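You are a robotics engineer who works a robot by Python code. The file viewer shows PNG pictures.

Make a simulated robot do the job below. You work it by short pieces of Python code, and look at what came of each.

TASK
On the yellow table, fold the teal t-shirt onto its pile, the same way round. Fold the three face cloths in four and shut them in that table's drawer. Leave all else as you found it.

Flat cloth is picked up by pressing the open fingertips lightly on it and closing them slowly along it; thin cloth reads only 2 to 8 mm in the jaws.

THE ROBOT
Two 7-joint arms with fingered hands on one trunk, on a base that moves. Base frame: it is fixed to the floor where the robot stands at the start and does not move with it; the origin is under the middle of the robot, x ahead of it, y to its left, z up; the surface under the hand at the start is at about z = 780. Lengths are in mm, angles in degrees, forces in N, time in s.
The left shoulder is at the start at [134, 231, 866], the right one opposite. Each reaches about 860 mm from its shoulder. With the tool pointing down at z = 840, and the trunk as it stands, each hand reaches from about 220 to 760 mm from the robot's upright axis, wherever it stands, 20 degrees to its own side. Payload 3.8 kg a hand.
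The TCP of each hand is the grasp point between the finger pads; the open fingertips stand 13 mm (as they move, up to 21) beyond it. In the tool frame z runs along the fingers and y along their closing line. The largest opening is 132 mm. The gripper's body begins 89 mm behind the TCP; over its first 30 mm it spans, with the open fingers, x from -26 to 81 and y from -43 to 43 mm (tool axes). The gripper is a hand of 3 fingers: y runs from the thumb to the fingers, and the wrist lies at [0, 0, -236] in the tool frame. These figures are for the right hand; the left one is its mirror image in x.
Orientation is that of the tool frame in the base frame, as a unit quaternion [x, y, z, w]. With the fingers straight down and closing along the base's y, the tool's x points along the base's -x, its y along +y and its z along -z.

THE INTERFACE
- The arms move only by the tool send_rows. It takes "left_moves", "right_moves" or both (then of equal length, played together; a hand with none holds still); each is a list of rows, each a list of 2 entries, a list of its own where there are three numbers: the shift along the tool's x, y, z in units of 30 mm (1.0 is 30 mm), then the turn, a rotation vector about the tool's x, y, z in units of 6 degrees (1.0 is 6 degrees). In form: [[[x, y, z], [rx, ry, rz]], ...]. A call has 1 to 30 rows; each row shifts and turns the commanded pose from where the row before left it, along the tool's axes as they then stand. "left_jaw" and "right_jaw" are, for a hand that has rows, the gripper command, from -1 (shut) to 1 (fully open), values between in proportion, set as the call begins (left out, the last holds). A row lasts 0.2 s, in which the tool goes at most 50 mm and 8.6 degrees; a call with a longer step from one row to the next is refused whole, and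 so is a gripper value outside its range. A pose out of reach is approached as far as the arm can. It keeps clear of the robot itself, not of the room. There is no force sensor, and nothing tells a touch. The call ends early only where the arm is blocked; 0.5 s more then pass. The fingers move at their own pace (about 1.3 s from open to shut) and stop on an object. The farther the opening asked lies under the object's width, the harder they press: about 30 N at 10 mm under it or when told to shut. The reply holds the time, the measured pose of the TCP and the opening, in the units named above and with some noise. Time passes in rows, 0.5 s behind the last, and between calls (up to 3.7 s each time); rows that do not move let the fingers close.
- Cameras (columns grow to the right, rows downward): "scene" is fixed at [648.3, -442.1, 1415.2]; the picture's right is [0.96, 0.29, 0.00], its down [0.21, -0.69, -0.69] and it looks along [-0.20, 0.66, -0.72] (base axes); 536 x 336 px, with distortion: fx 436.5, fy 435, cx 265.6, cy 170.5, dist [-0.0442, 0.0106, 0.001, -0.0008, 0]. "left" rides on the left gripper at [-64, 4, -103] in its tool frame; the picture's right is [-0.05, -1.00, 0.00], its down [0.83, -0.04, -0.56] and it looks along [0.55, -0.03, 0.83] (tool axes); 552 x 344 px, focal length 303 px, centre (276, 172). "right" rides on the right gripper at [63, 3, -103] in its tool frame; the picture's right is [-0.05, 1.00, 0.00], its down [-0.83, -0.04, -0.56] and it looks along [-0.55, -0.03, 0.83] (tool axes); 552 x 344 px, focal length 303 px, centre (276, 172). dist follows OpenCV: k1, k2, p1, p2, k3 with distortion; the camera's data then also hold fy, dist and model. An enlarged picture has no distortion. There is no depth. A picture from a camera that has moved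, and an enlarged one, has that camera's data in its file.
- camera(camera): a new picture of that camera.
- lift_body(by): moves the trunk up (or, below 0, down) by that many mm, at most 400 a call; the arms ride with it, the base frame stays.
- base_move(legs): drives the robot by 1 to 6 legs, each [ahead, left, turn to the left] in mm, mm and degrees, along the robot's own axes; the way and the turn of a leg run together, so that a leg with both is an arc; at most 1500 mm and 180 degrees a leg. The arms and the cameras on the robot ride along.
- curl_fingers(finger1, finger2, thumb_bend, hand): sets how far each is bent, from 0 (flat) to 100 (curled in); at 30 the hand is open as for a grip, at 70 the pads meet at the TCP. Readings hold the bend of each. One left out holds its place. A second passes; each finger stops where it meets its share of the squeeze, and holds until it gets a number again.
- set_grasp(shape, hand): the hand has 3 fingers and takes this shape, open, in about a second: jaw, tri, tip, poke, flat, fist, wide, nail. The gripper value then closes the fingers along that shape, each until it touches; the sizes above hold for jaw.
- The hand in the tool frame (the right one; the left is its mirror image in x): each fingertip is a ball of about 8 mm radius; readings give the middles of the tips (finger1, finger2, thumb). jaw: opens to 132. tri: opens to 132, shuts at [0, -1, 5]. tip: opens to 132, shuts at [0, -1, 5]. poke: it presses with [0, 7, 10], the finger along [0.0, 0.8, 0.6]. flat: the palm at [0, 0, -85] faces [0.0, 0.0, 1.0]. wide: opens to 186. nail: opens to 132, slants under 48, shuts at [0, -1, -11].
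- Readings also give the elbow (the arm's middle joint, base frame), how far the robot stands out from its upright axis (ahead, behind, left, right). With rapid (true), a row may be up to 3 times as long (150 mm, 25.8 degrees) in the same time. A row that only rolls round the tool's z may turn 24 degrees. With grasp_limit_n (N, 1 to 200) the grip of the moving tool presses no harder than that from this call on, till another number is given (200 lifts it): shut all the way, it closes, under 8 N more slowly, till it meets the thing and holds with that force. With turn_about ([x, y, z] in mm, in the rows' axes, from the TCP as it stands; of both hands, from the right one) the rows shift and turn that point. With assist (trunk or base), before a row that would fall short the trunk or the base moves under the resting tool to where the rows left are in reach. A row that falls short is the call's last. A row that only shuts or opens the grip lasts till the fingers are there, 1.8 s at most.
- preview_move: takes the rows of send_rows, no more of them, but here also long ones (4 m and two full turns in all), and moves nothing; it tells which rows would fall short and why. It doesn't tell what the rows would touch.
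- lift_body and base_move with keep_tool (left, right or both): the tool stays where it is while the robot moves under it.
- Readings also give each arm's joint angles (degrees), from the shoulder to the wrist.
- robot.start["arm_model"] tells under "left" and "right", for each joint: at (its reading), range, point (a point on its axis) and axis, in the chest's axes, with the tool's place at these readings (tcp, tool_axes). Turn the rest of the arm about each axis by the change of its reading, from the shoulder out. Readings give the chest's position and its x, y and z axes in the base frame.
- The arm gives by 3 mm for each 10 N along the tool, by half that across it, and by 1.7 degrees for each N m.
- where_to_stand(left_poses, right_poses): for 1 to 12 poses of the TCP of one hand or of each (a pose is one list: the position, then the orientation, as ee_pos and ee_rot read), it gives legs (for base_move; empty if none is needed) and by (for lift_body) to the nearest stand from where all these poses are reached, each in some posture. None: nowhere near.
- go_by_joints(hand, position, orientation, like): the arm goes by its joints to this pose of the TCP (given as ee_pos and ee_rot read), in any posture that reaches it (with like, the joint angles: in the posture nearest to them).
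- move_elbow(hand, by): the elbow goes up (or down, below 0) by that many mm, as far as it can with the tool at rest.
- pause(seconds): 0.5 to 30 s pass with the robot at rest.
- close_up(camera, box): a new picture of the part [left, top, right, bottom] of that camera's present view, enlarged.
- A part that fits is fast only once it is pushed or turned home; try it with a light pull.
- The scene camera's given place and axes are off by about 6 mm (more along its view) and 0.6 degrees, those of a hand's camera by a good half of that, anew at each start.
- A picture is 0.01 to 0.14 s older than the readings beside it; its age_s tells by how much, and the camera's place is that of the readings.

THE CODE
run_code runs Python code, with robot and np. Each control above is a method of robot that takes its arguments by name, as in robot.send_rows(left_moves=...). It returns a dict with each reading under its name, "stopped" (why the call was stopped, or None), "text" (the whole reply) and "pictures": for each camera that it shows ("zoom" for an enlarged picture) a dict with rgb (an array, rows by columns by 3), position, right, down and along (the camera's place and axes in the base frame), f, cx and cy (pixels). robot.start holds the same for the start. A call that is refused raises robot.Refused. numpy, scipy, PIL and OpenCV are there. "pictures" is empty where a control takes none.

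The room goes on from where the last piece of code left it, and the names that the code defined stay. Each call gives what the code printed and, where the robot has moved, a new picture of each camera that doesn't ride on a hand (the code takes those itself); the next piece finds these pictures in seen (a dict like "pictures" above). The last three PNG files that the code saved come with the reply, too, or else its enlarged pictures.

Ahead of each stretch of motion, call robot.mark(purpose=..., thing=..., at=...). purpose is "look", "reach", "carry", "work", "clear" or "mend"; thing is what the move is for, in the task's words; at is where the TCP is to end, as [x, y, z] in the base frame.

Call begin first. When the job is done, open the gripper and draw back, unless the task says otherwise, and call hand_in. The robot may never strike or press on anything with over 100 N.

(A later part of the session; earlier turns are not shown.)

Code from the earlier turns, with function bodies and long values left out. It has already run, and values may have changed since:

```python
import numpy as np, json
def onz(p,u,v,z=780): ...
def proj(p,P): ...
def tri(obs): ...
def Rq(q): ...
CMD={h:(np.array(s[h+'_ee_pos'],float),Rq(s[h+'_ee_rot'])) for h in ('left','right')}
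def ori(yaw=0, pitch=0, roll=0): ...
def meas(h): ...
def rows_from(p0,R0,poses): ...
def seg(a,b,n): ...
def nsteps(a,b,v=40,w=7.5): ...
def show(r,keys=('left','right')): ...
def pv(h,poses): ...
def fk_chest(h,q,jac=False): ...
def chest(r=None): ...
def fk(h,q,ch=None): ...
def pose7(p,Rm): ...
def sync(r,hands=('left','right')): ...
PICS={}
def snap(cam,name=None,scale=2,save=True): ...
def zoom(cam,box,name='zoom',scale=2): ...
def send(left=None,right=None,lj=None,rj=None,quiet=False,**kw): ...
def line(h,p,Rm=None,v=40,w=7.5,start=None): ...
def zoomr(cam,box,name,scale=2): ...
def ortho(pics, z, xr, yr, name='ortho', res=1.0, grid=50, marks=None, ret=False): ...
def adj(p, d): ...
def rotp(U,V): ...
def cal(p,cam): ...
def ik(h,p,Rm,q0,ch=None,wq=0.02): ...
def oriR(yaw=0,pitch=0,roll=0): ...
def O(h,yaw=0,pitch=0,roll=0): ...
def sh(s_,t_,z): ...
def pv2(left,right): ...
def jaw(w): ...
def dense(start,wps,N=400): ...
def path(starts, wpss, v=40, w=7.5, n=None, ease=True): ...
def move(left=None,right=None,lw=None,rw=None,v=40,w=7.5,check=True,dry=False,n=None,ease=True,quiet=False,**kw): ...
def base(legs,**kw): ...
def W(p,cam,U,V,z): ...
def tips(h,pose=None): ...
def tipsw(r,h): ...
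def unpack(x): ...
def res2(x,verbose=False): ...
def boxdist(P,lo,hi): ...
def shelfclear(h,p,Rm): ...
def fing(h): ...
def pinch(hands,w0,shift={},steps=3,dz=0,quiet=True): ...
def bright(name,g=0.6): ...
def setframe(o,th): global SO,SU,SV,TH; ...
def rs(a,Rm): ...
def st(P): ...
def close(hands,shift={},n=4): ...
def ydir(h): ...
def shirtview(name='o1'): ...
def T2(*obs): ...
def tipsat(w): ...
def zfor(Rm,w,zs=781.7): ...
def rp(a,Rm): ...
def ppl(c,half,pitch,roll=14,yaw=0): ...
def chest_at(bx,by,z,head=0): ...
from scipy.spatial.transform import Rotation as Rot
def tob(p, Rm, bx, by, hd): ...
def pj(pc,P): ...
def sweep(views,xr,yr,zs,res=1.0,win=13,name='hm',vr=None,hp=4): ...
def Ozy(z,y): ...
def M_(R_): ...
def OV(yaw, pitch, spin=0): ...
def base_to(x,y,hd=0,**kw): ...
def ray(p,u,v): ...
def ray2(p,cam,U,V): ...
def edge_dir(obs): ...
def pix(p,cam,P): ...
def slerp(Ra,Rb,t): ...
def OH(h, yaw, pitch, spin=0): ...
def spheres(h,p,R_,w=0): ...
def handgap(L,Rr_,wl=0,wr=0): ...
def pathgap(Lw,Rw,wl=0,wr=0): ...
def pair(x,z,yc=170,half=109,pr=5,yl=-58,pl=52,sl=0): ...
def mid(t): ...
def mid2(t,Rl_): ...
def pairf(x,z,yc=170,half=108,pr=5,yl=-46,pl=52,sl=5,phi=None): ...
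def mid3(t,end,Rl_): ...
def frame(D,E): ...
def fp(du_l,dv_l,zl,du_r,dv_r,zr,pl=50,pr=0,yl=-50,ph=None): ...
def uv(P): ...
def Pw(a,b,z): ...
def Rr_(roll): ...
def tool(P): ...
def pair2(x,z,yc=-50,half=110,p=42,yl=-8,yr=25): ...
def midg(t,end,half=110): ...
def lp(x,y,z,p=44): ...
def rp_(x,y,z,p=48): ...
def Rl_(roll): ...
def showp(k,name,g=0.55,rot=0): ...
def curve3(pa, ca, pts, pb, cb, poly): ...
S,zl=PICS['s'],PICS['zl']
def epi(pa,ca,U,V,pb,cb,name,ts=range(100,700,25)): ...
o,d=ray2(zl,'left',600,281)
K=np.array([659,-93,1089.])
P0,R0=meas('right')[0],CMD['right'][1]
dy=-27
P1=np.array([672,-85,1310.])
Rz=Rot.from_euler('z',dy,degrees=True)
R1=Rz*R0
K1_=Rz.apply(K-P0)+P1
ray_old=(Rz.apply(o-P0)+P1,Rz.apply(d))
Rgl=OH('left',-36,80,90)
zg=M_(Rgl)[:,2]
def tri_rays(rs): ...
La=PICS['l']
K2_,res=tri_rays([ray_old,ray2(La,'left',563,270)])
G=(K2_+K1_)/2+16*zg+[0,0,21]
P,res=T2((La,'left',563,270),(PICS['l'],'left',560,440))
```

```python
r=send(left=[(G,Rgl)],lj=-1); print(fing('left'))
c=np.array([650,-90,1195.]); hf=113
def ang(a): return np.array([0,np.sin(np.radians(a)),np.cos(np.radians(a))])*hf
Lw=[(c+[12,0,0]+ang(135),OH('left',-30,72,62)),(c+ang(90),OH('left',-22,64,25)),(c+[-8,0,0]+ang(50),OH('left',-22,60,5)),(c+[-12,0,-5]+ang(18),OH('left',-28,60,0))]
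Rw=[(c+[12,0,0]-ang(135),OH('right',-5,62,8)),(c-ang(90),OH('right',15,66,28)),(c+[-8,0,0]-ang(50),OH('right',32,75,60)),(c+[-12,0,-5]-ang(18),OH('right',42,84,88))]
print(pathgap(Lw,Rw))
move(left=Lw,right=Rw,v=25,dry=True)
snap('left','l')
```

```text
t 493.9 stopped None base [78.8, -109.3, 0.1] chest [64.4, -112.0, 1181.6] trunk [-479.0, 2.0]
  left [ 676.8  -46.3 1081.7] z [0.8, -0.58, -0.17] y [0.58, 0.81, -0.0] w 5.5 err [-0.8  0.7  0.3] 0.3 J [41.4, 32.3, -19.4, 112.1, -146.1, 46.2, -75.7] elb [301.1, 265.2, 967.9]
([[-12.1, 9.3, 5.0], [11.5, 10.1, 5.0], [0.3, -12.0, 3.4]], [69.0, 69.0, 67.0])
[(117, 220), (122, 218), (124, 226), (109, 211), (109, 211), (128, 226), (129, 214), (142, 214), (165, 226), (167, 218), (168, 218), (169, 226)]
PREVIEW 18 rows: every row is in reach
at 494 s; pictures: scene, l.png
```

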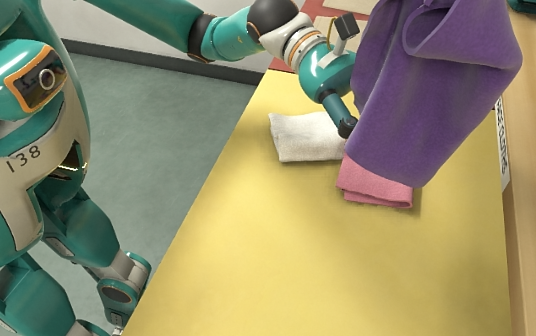

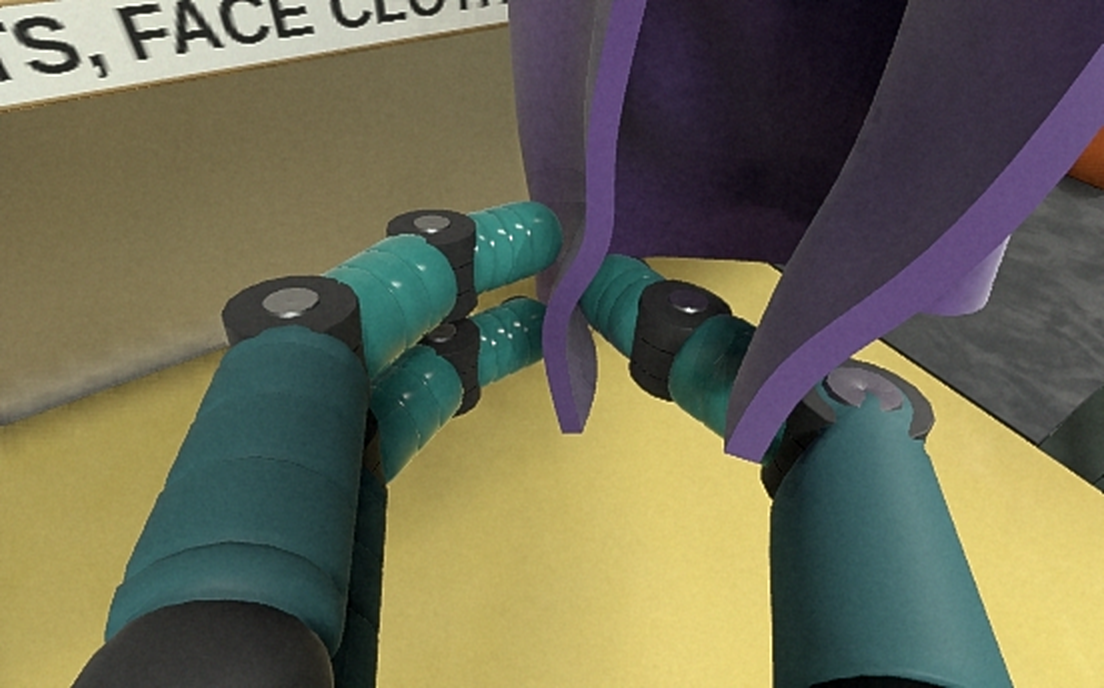

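```python
print(meas('left'), meas('right'))
print(len(Lw), len(Rw))
for a,b in zip(Lw,Rw): print(np.round(a[0]), np.round(b[0]), round(np.linalg.norm(a[0]-b[0])))
import inspect
p=snap('left','l'); p=snap('right','r'); p=snap('scene','s')
```

```text
(array([ 676.8,  -46.3, 1081.7]), Rotation.from_matrix(array([[-0.1,  0.6,  0.8],
                            [ 0.1,  0.8, -0.6],
                            [-1. , -0. , -0.2]]))) (array([ 671.4,  -85. , 1309.7]), Rotation.from_matrix(array([[ 0.4,  0.4,  0.8],
                            [ 0.9, -0.2, -0.4],
                            [-0. ,  0.9, -0.5]])))
4 4
[ 662.  -10. 1115.] [ 662. -170. 1275.] 226
[ 650.   23. 1195.] [ 650. -203. 1195.] 226
[ 642.   -3. 1268.] [ 642. -177. 1122.] 226
[ 638.  -55. 1297.] [ 638. -125. 1083.] 226
at 496 s; pictures: l.png, r.png, s.png
```

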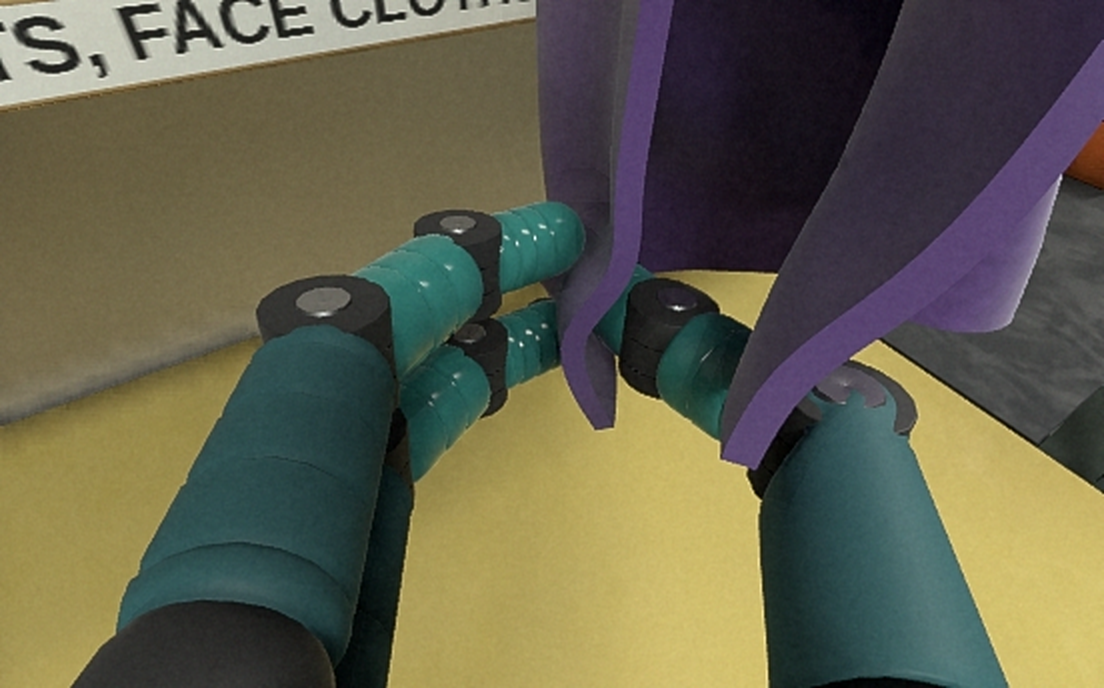

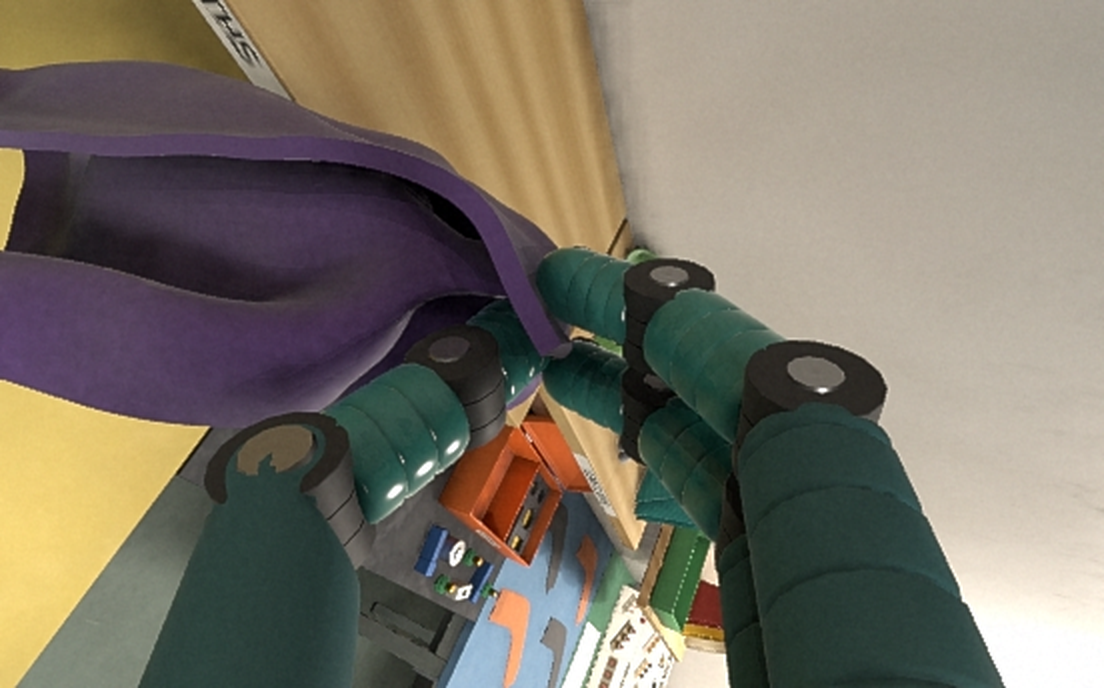

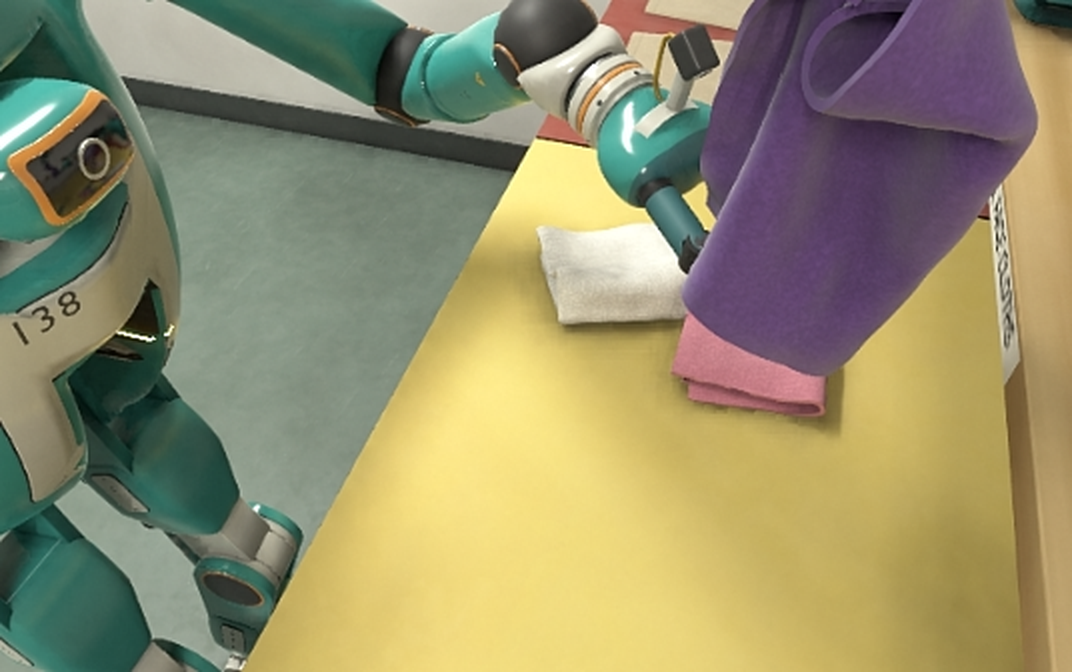

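```python
robot.mark(purpose='mend',thing='purple face cloth',at=[638,-125,1083])
r=move(left=Lw,right=Rw,v=25)
p=snap('left','l'); p=snap('right','r'); p=snap('scene','s')
```

```text
t 500.5 stopped None base [78.8, -109.3, 0.1] chest [64.2, -111.9, 1181.6] trunk [-479.0, 2.0]
  left [ 637.2  -54.4 1297.9] z [0.77, -0.41, -0.49] y [0.44, -0.23, 0.87] w 0.0 err [-0.8  0.7  0.4] 0.4 J [92.7, 52.7, -36.5, 106.4, -116.4, 80.1, -137.1] elb [387.9, 279.2, 1245.8]
  right [ 637.7 -124.8 1083. ] z [0.74, 0.66, -0.11] y [0.67, -0.74, 0.03] w 0.0 err [-0.3  0.1  0.5] 0.2 J [51.5, 46.9, -43.2, 116.6, -163.5, 32.8, -43.4] elb [323.0, -538.1, 1039.0]
at 501 s; pictures: scene, l.png, r.png, s.png
```

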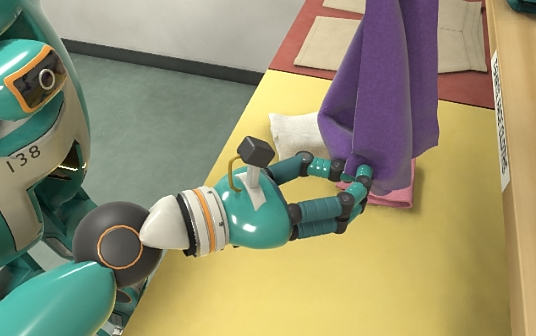

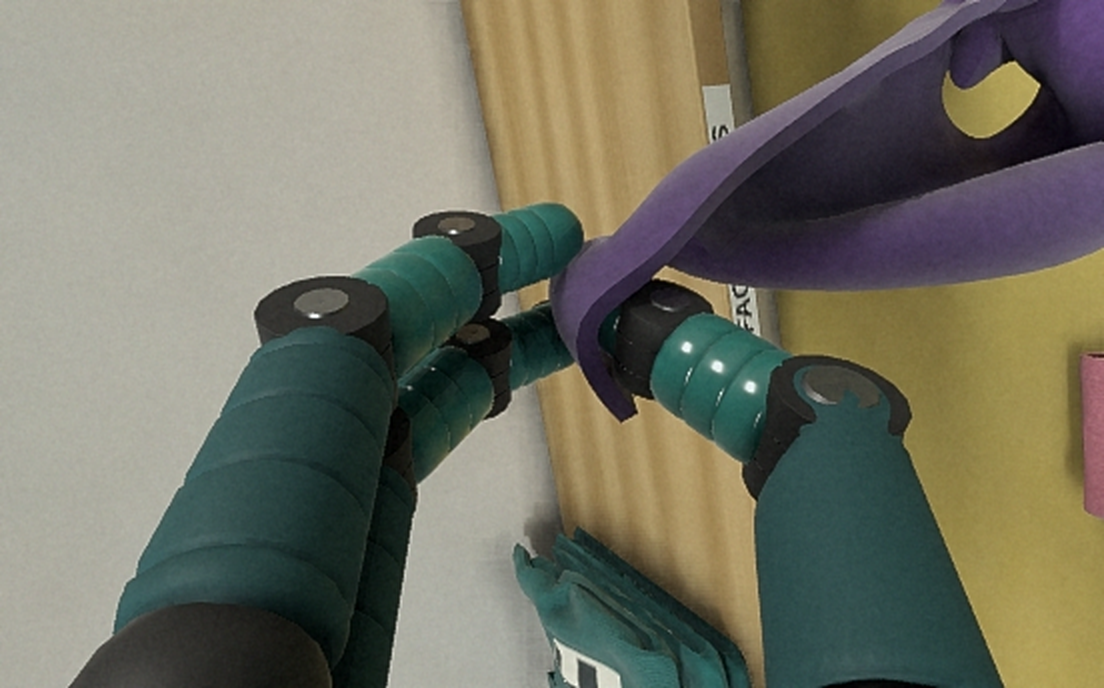

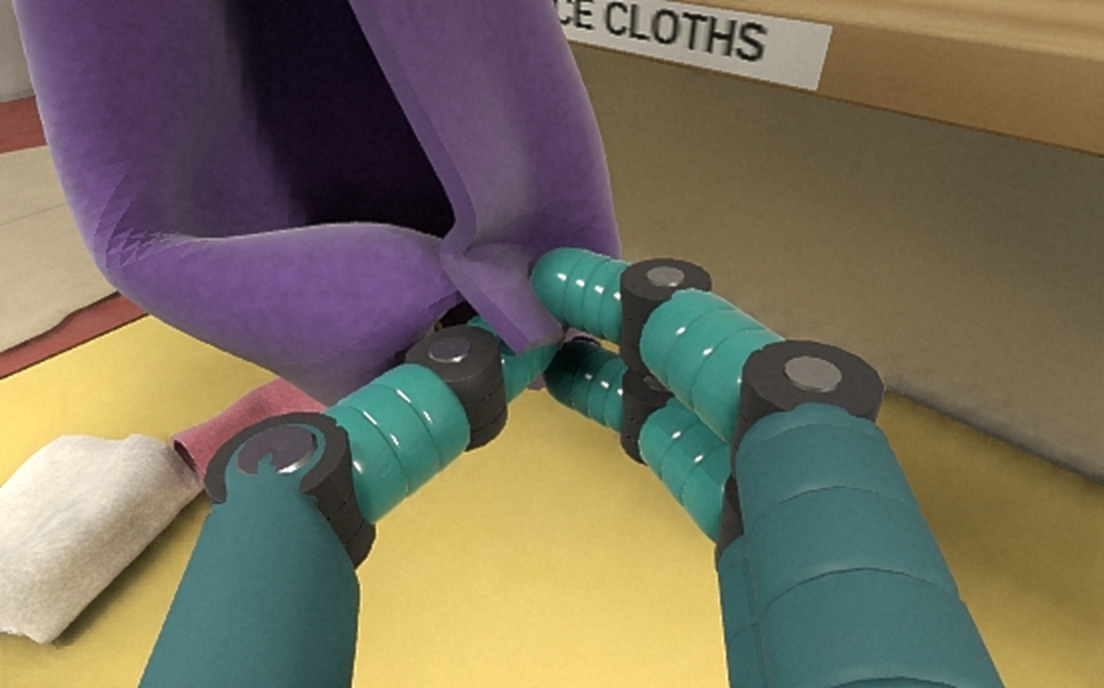

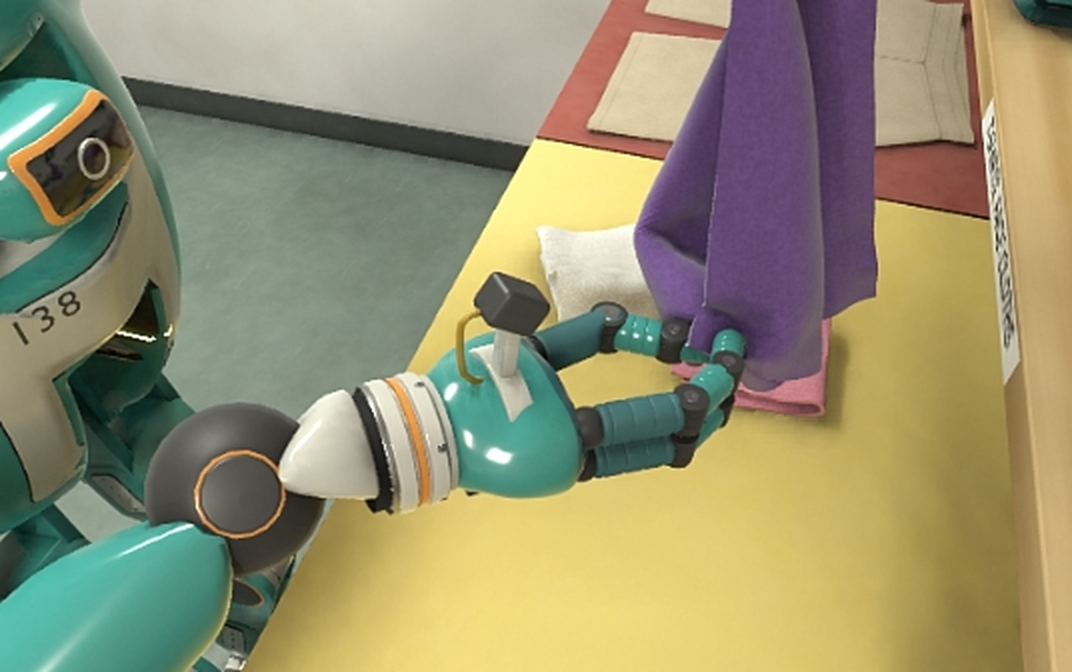

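```python
p0,R0=CMD['right']
z=R0.as_matrix()[:,2]
r=send(right=[(p0,R0),(p0,R0),(p0,R0),(p0-8*z,R0),(p0-20*z,R0),(p0-32*z,R0),(p0-40*z,R0)],rj=jaw(45))
p=snap('left','l'); p=snap('right','r'); p=snap('scene','s')
```

```text
t 504.9 stopped None base [78.8, -109.3, 0.1] chest [64.5, -112.1, 1181.5] trunk [-479.0, 2.0]
  right [ 608.6 -151.4 1087.1] z [0.74, 0.66, -0.1] y [0.67, -0.74, 0.03] w 46.8 err [0.2 0.1 0.4] 0.3 J [44.0, 48.8, -35.9, 123.8, -158.7, 35.1, -50.0] elb [293.0, -555.8, 1022.0]
at 506 s; pictures: scene, l.png, r.png, s.png
```

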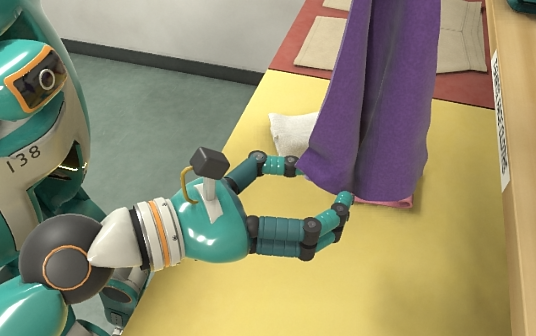

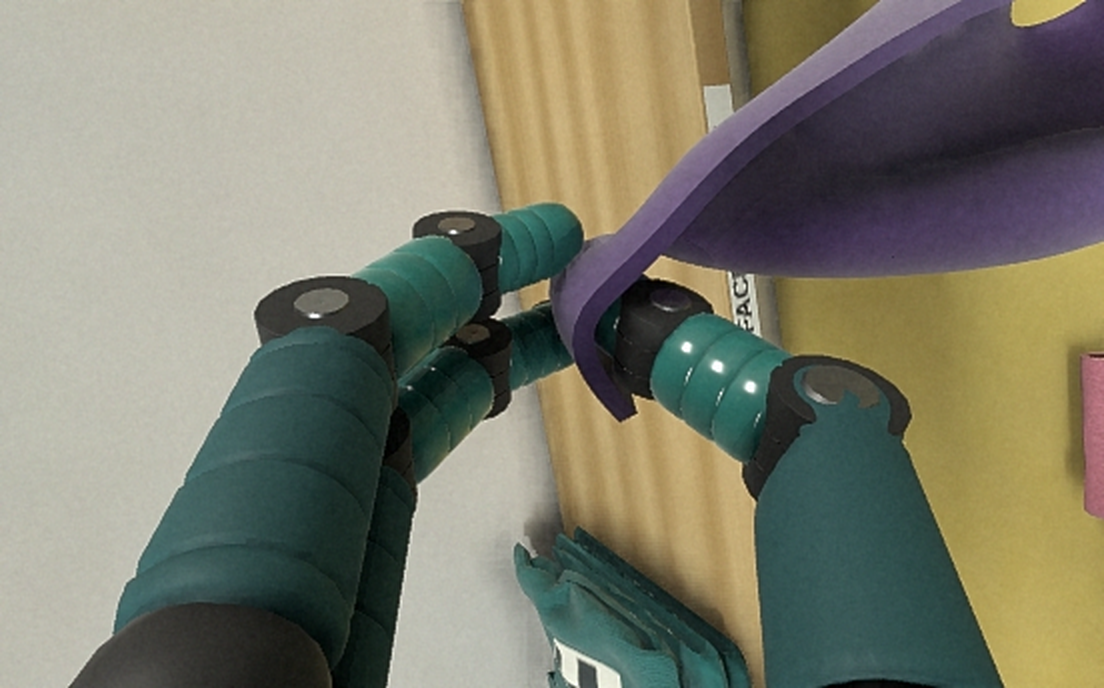

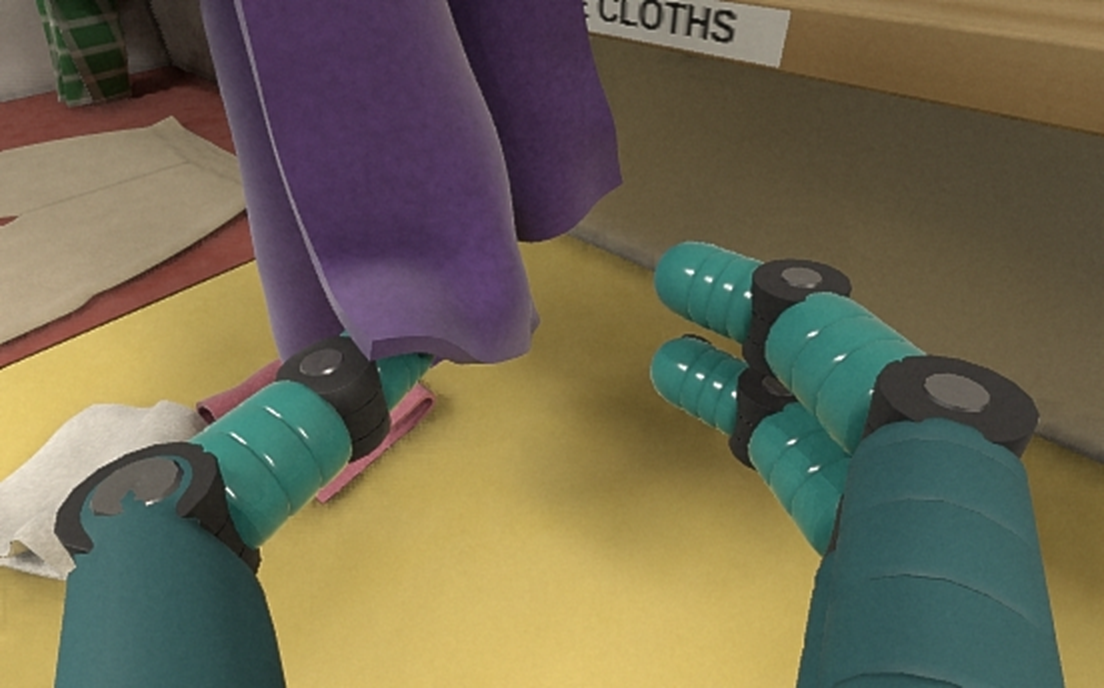

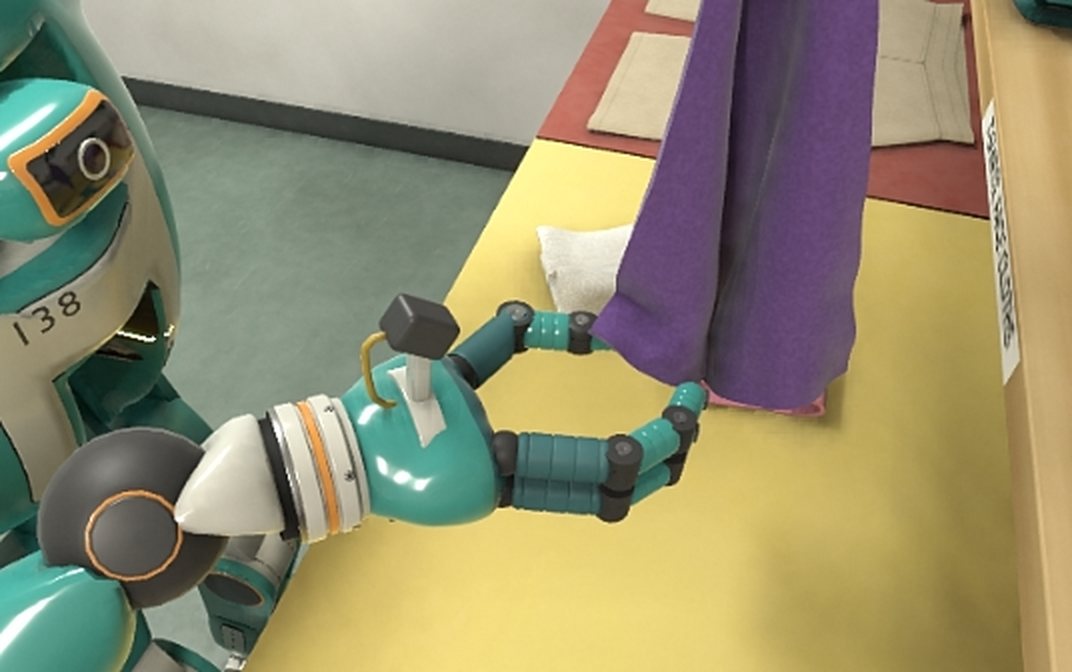

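```python
pr=snap('right','r'); ps=snap('scene','s')
print(T2((pr,'right',372,358),(ps,'scene',593,333)))
print(T2((pr,'right',621,181),(ps,'scene',850,370)))
zoom('scene',[270,120,440,226],'zs')
```

```text
(array([ 578.8, -132.2, 1087.7]), [1.037336805561501, 1.0373368055614394])
(array([ 714.5,  -96.4, 1066.3]), [2.4196824989140455, 2.4196824989139607])
at 510 s; pictures: r.png, s.png, zs.png
```

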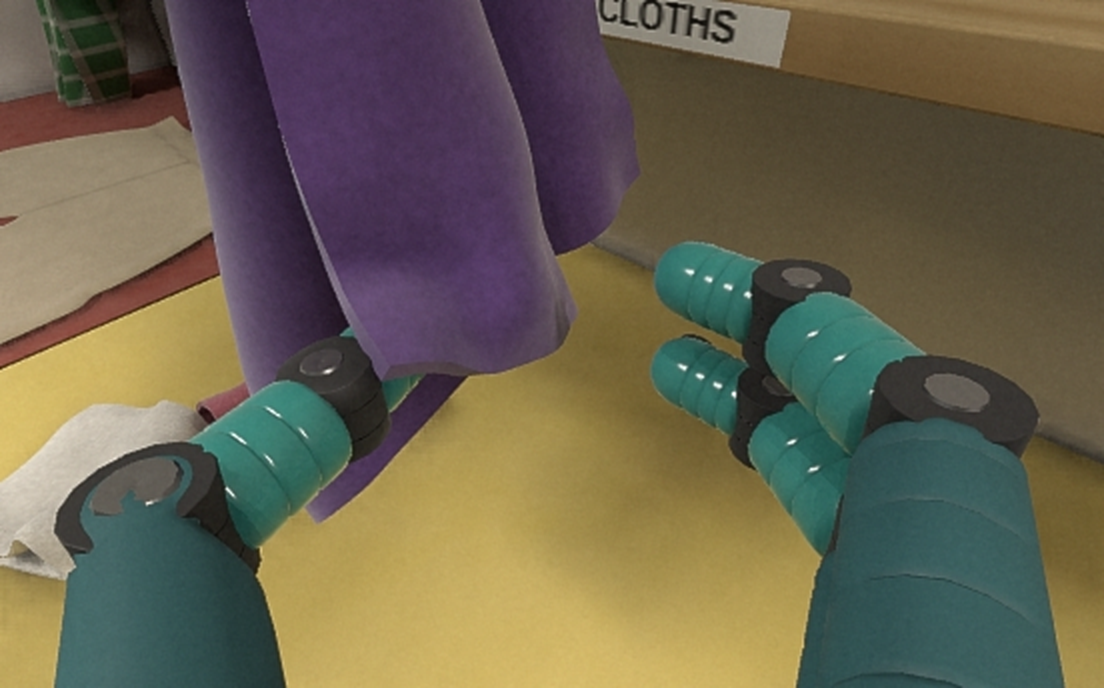

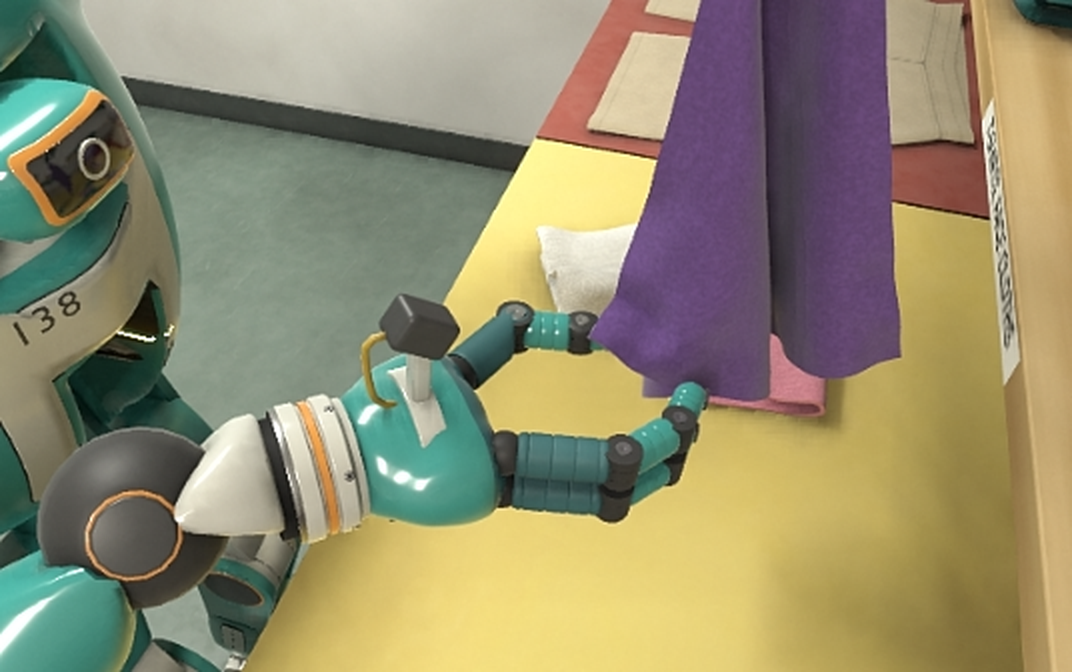

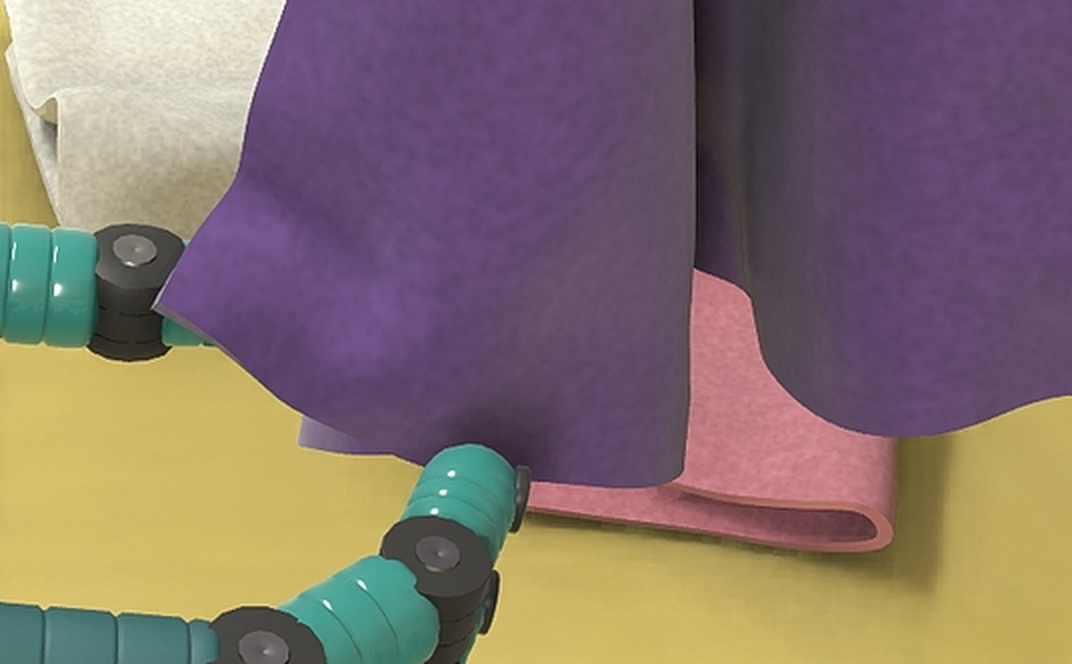

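```python
robot.mark(purpose='reach',thing='purple face cloth corner',at=[620,-130,1085])
Lt=[(np.array([648,-50,1300.]),OH('left',-3,58,0))]
Rt=[(np.array([566,-160,1082.]),OH('right',32,80,90))]
move(left=Lt,right=Rt,v=15,w=4,dry=True)
```

```text
PREVIEW 8 rows: every row is in reach
at 511 s; pictures: scene
```

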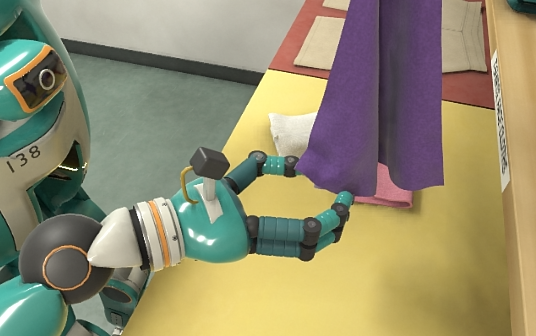

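```python
r=move(left=Lt,right=Rt,v=12,w=3.5)
robot.pause(seconds=2)
pr=snap('right','r'); ps=snap('scene','s'); pl=snap('left','l')
```

```text
t 516.7 stopped None base [78.8, -109.3, 0.1] chest [64.2, -112.0, 1181.6] trunk [-479.0, 2.0]
  left [ 647.   -48.8 1301. ] z [0.85, -0.04, -0.53] y [0.53, -0.03, 0.85] w 0.0 err [-1.   1.2  1. ] 0.2 J [103.2, 44.7, -46.2, 101.6, -128.6, 99.0, -115.9] elb [404.9, 221.0, 1283.9]
  right [ 566.1 -160.4 1082. ] z [0.84, 0.52, -0.17] y [0.53, -0.85, 0.01] w 46.8 err [ 0.1 -0.4  0. ] 0.3 J [29.9, 23.2, -20.0, 135.8, -164.1, 63.7, -70.0] elb [243.9, -455.9, 912.0]
at 520 s; pictures: scene, r.png, s.png, l.png
```

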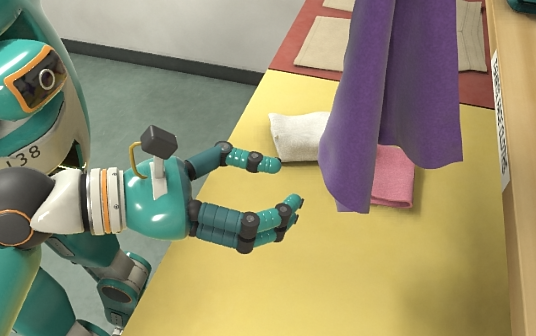

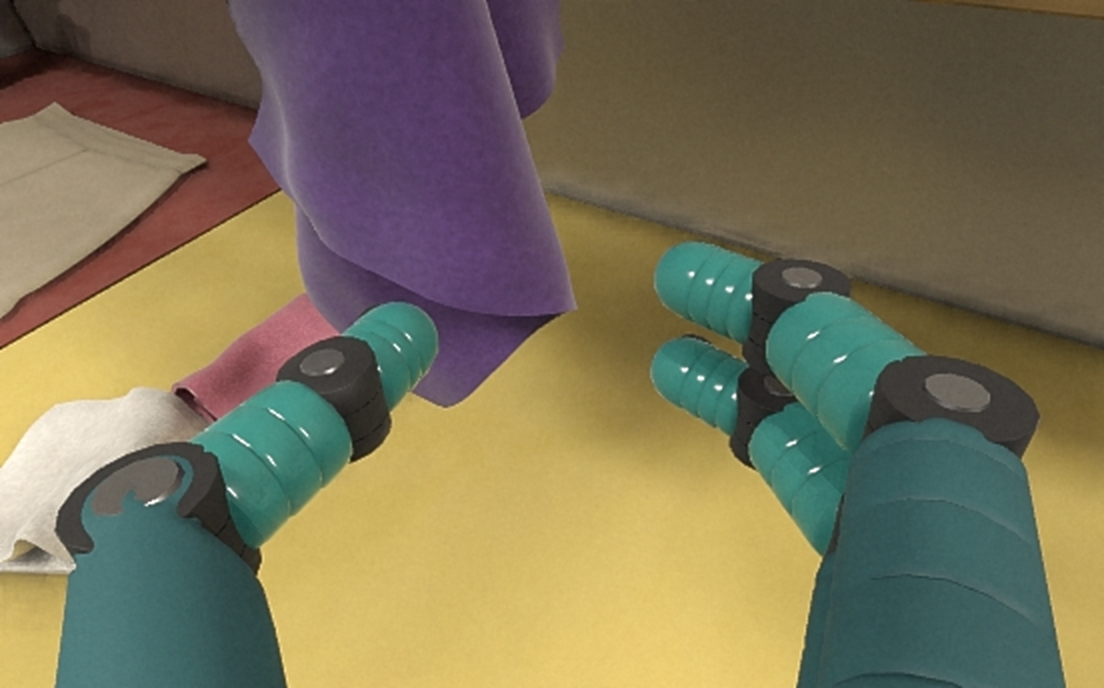

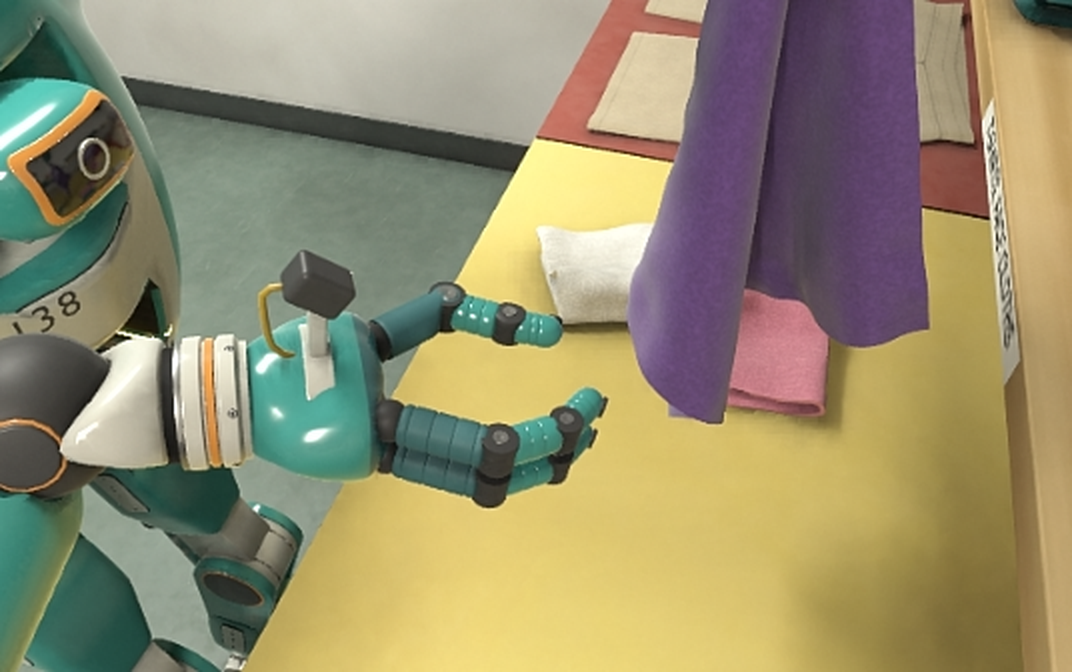

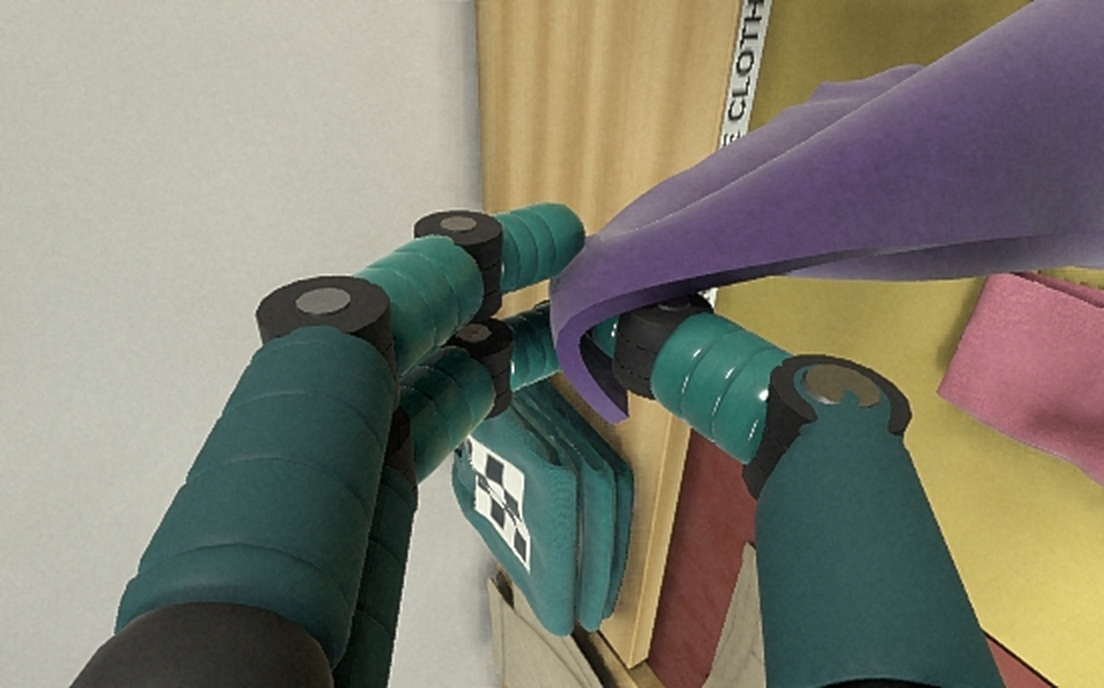

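```python
pr=snap('right','r'); ps=snap('scene','s'); 
zr=zoom('right',[80,0,360,220],'zr')
```

```text
at 523 s; pictures: r.png, s.png, zr.png
```

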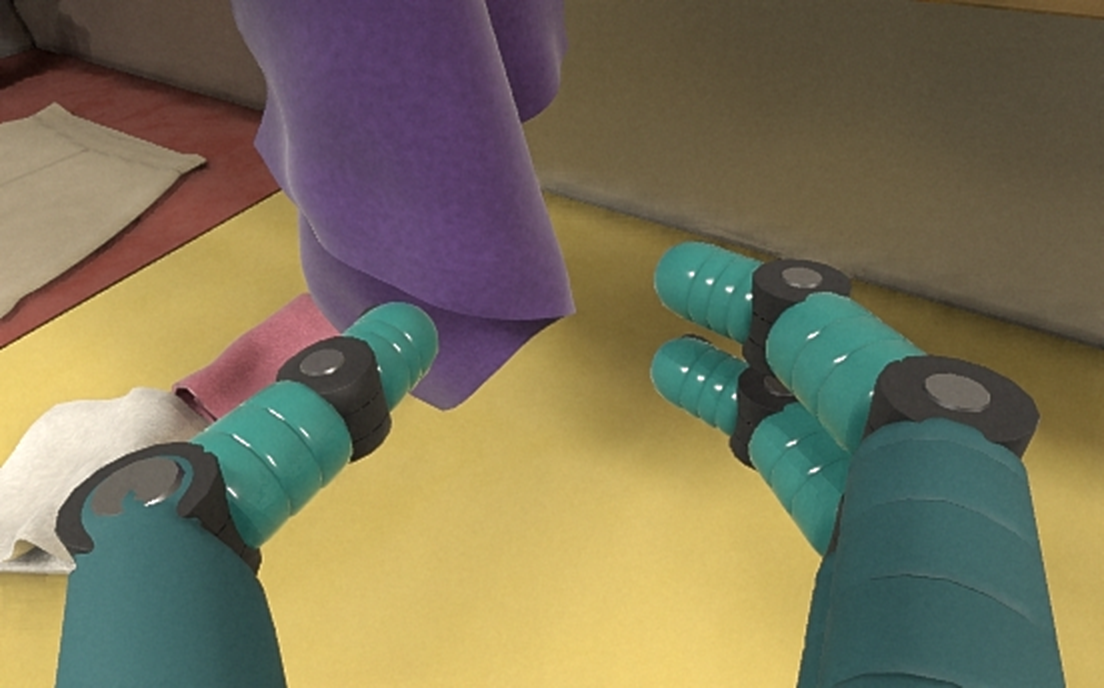

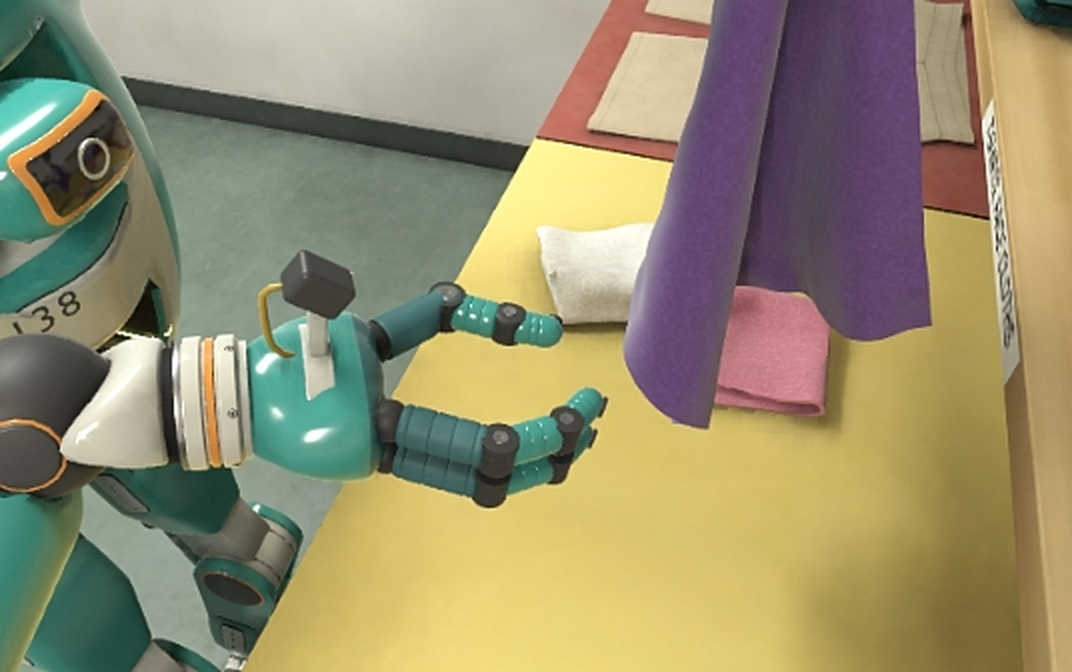

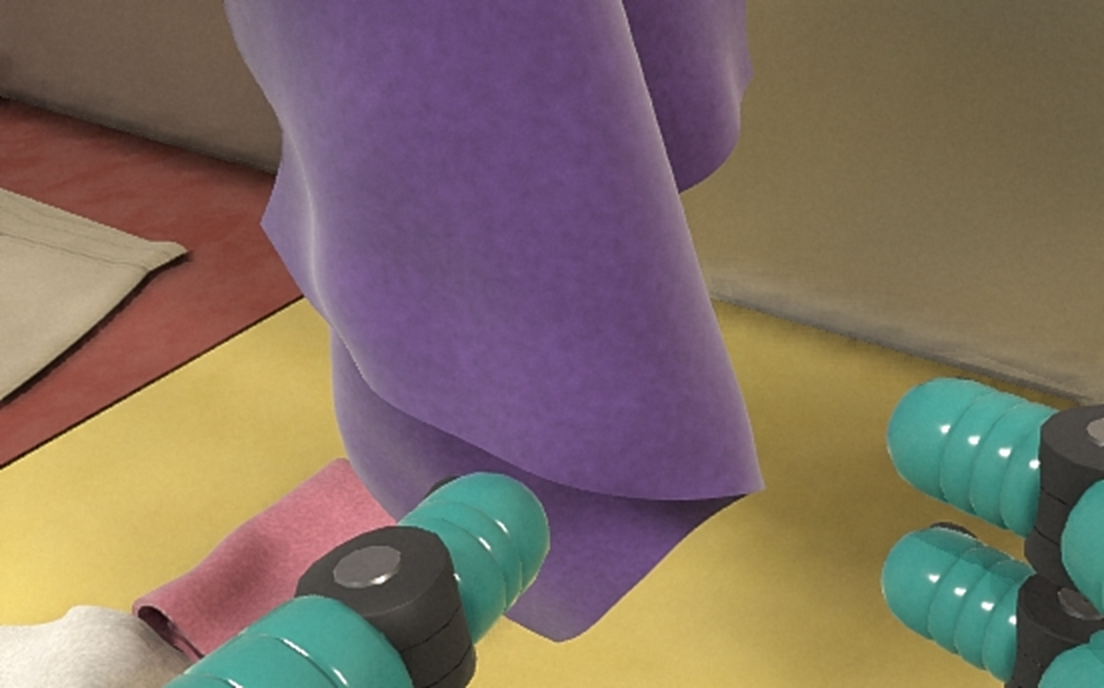

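```python
H=meas('left')[0]
for a,b in [((574,313),(710,428)),((567,45),(930,323)),((445,409),(673,424))]:
    P,e=T2((pr,'right',*a),(ps,'scene',*b)); print(np.round(P,1),np.round(e,1),round(np.linalg.norm(P-H)))
print(curve3(pr,'right',[(540,319),(480,314),(420,295),(370,272),(330,248),(305,215)],ps,'scene',[(710,428),(690,423),(665,412),(645,395),(630,370),(624,345)]))
epi(pr,'right',255,148,ps,'scene','e1',ts=range(150,400,10))
zs=zoom('scene',[290,120,480,240],'zs')
```

```text
[ 648.8 -118.2 1010.6] [1.8 1.8] 299
[ 754.3  -57.3 1073.3] [0.2 0.2] 252
[625.3 -58.2 937.3] [1.7 1.7] 365
[array([ 614.6, -126.1, 1034.9]), array([ 598. , -114.7, 1044.8]), array([ 591. ,  -99. , 1049.7]), array([ 588.7,  -89. , 1050.3]), array([ 585.9,  -85.8, 1056. ]), array([ 583.8,  -90.8, 1067.7])]
at 523 s; pictures: e1.png, zs.png
```

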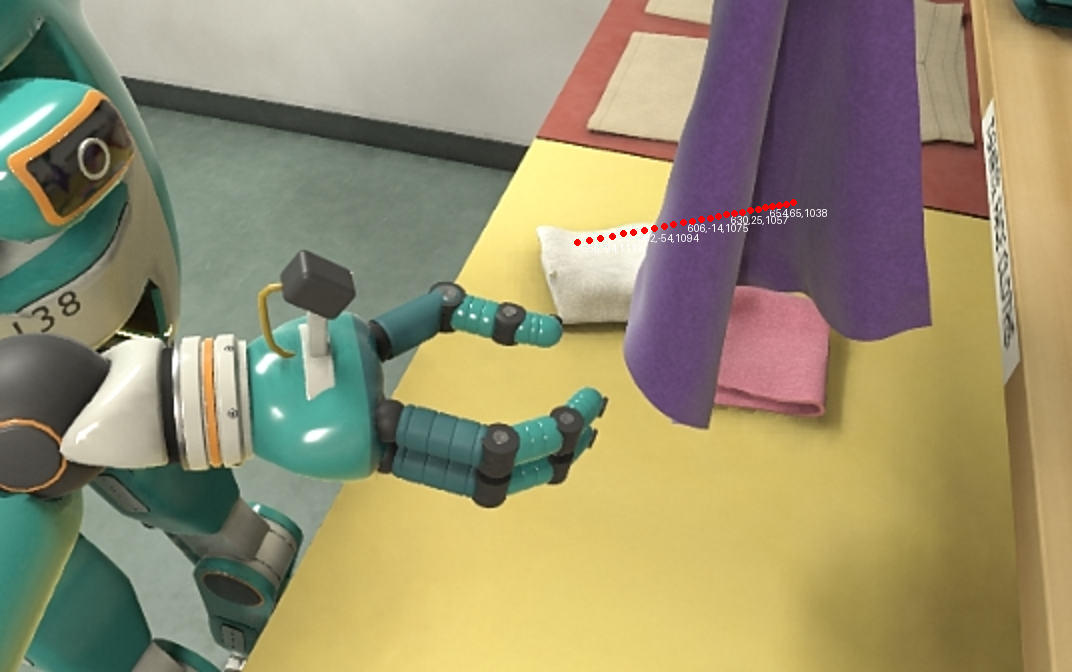

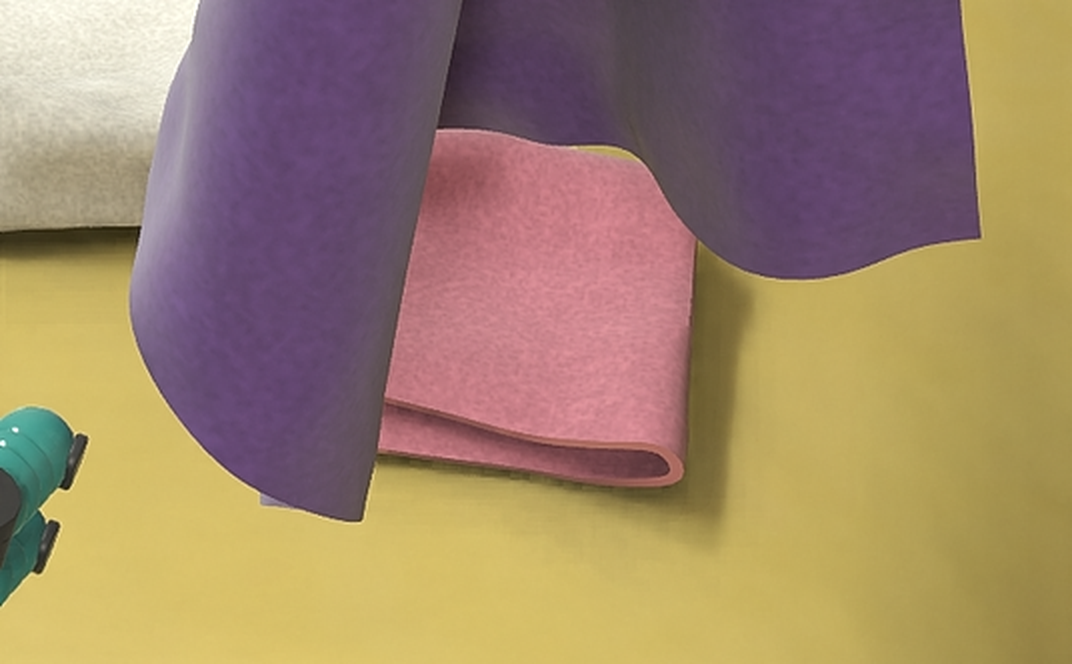

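```python
for pos in ([600,0,1210],[560,-20,1200],[600,40,1200]):
    for yaw,pit in ((60,30),(90,20),(120,15),(140,10)):
        print(pos,yaw,pit,end=' ')
        move(left=[(np.array(pos,float),OH('left',yaw,pit,0))],v=20,w=6,dry=True)
```

```text
[600, 0, 1210] 60 30 PREVIEW 13 rows: every row is in reach
[600, 0, 1210] 90 20 PREVIEW 18 rows: every row is in reach
[600, 0, 1210] 120 15 PREVIEW 23 rows: every row is in reach
[600, 0, 1210] 140 10 PREVIEW 26 rows: every row is in reach
[560, -20, 1200] 60 30 PREVIEW 13 rows: every row is in reach
[560, -20, 1200] 90 20 PREVIEW 18 rows: every row is in reach
[560, -20, 1200] 120 15 PREVIEW 23 rows: every row is in reach
[560, -20, 1200] 140 10 PREVIEW 26 rows: every row is in reach
[600, 40, 1200] 60 30 PREVIEW 13 rows: every row is in reach
[600, 40, 1200] 90 20 PREVIEW 18 rows: every row is in reach
[600, 40, 1200] 120 15 PREVIEW 23 rows: every row is in reach
[600, 40, 1200] 140 10 PREVIEW 26 rows: every row is in reach
at 523 s; pictures: scene
```

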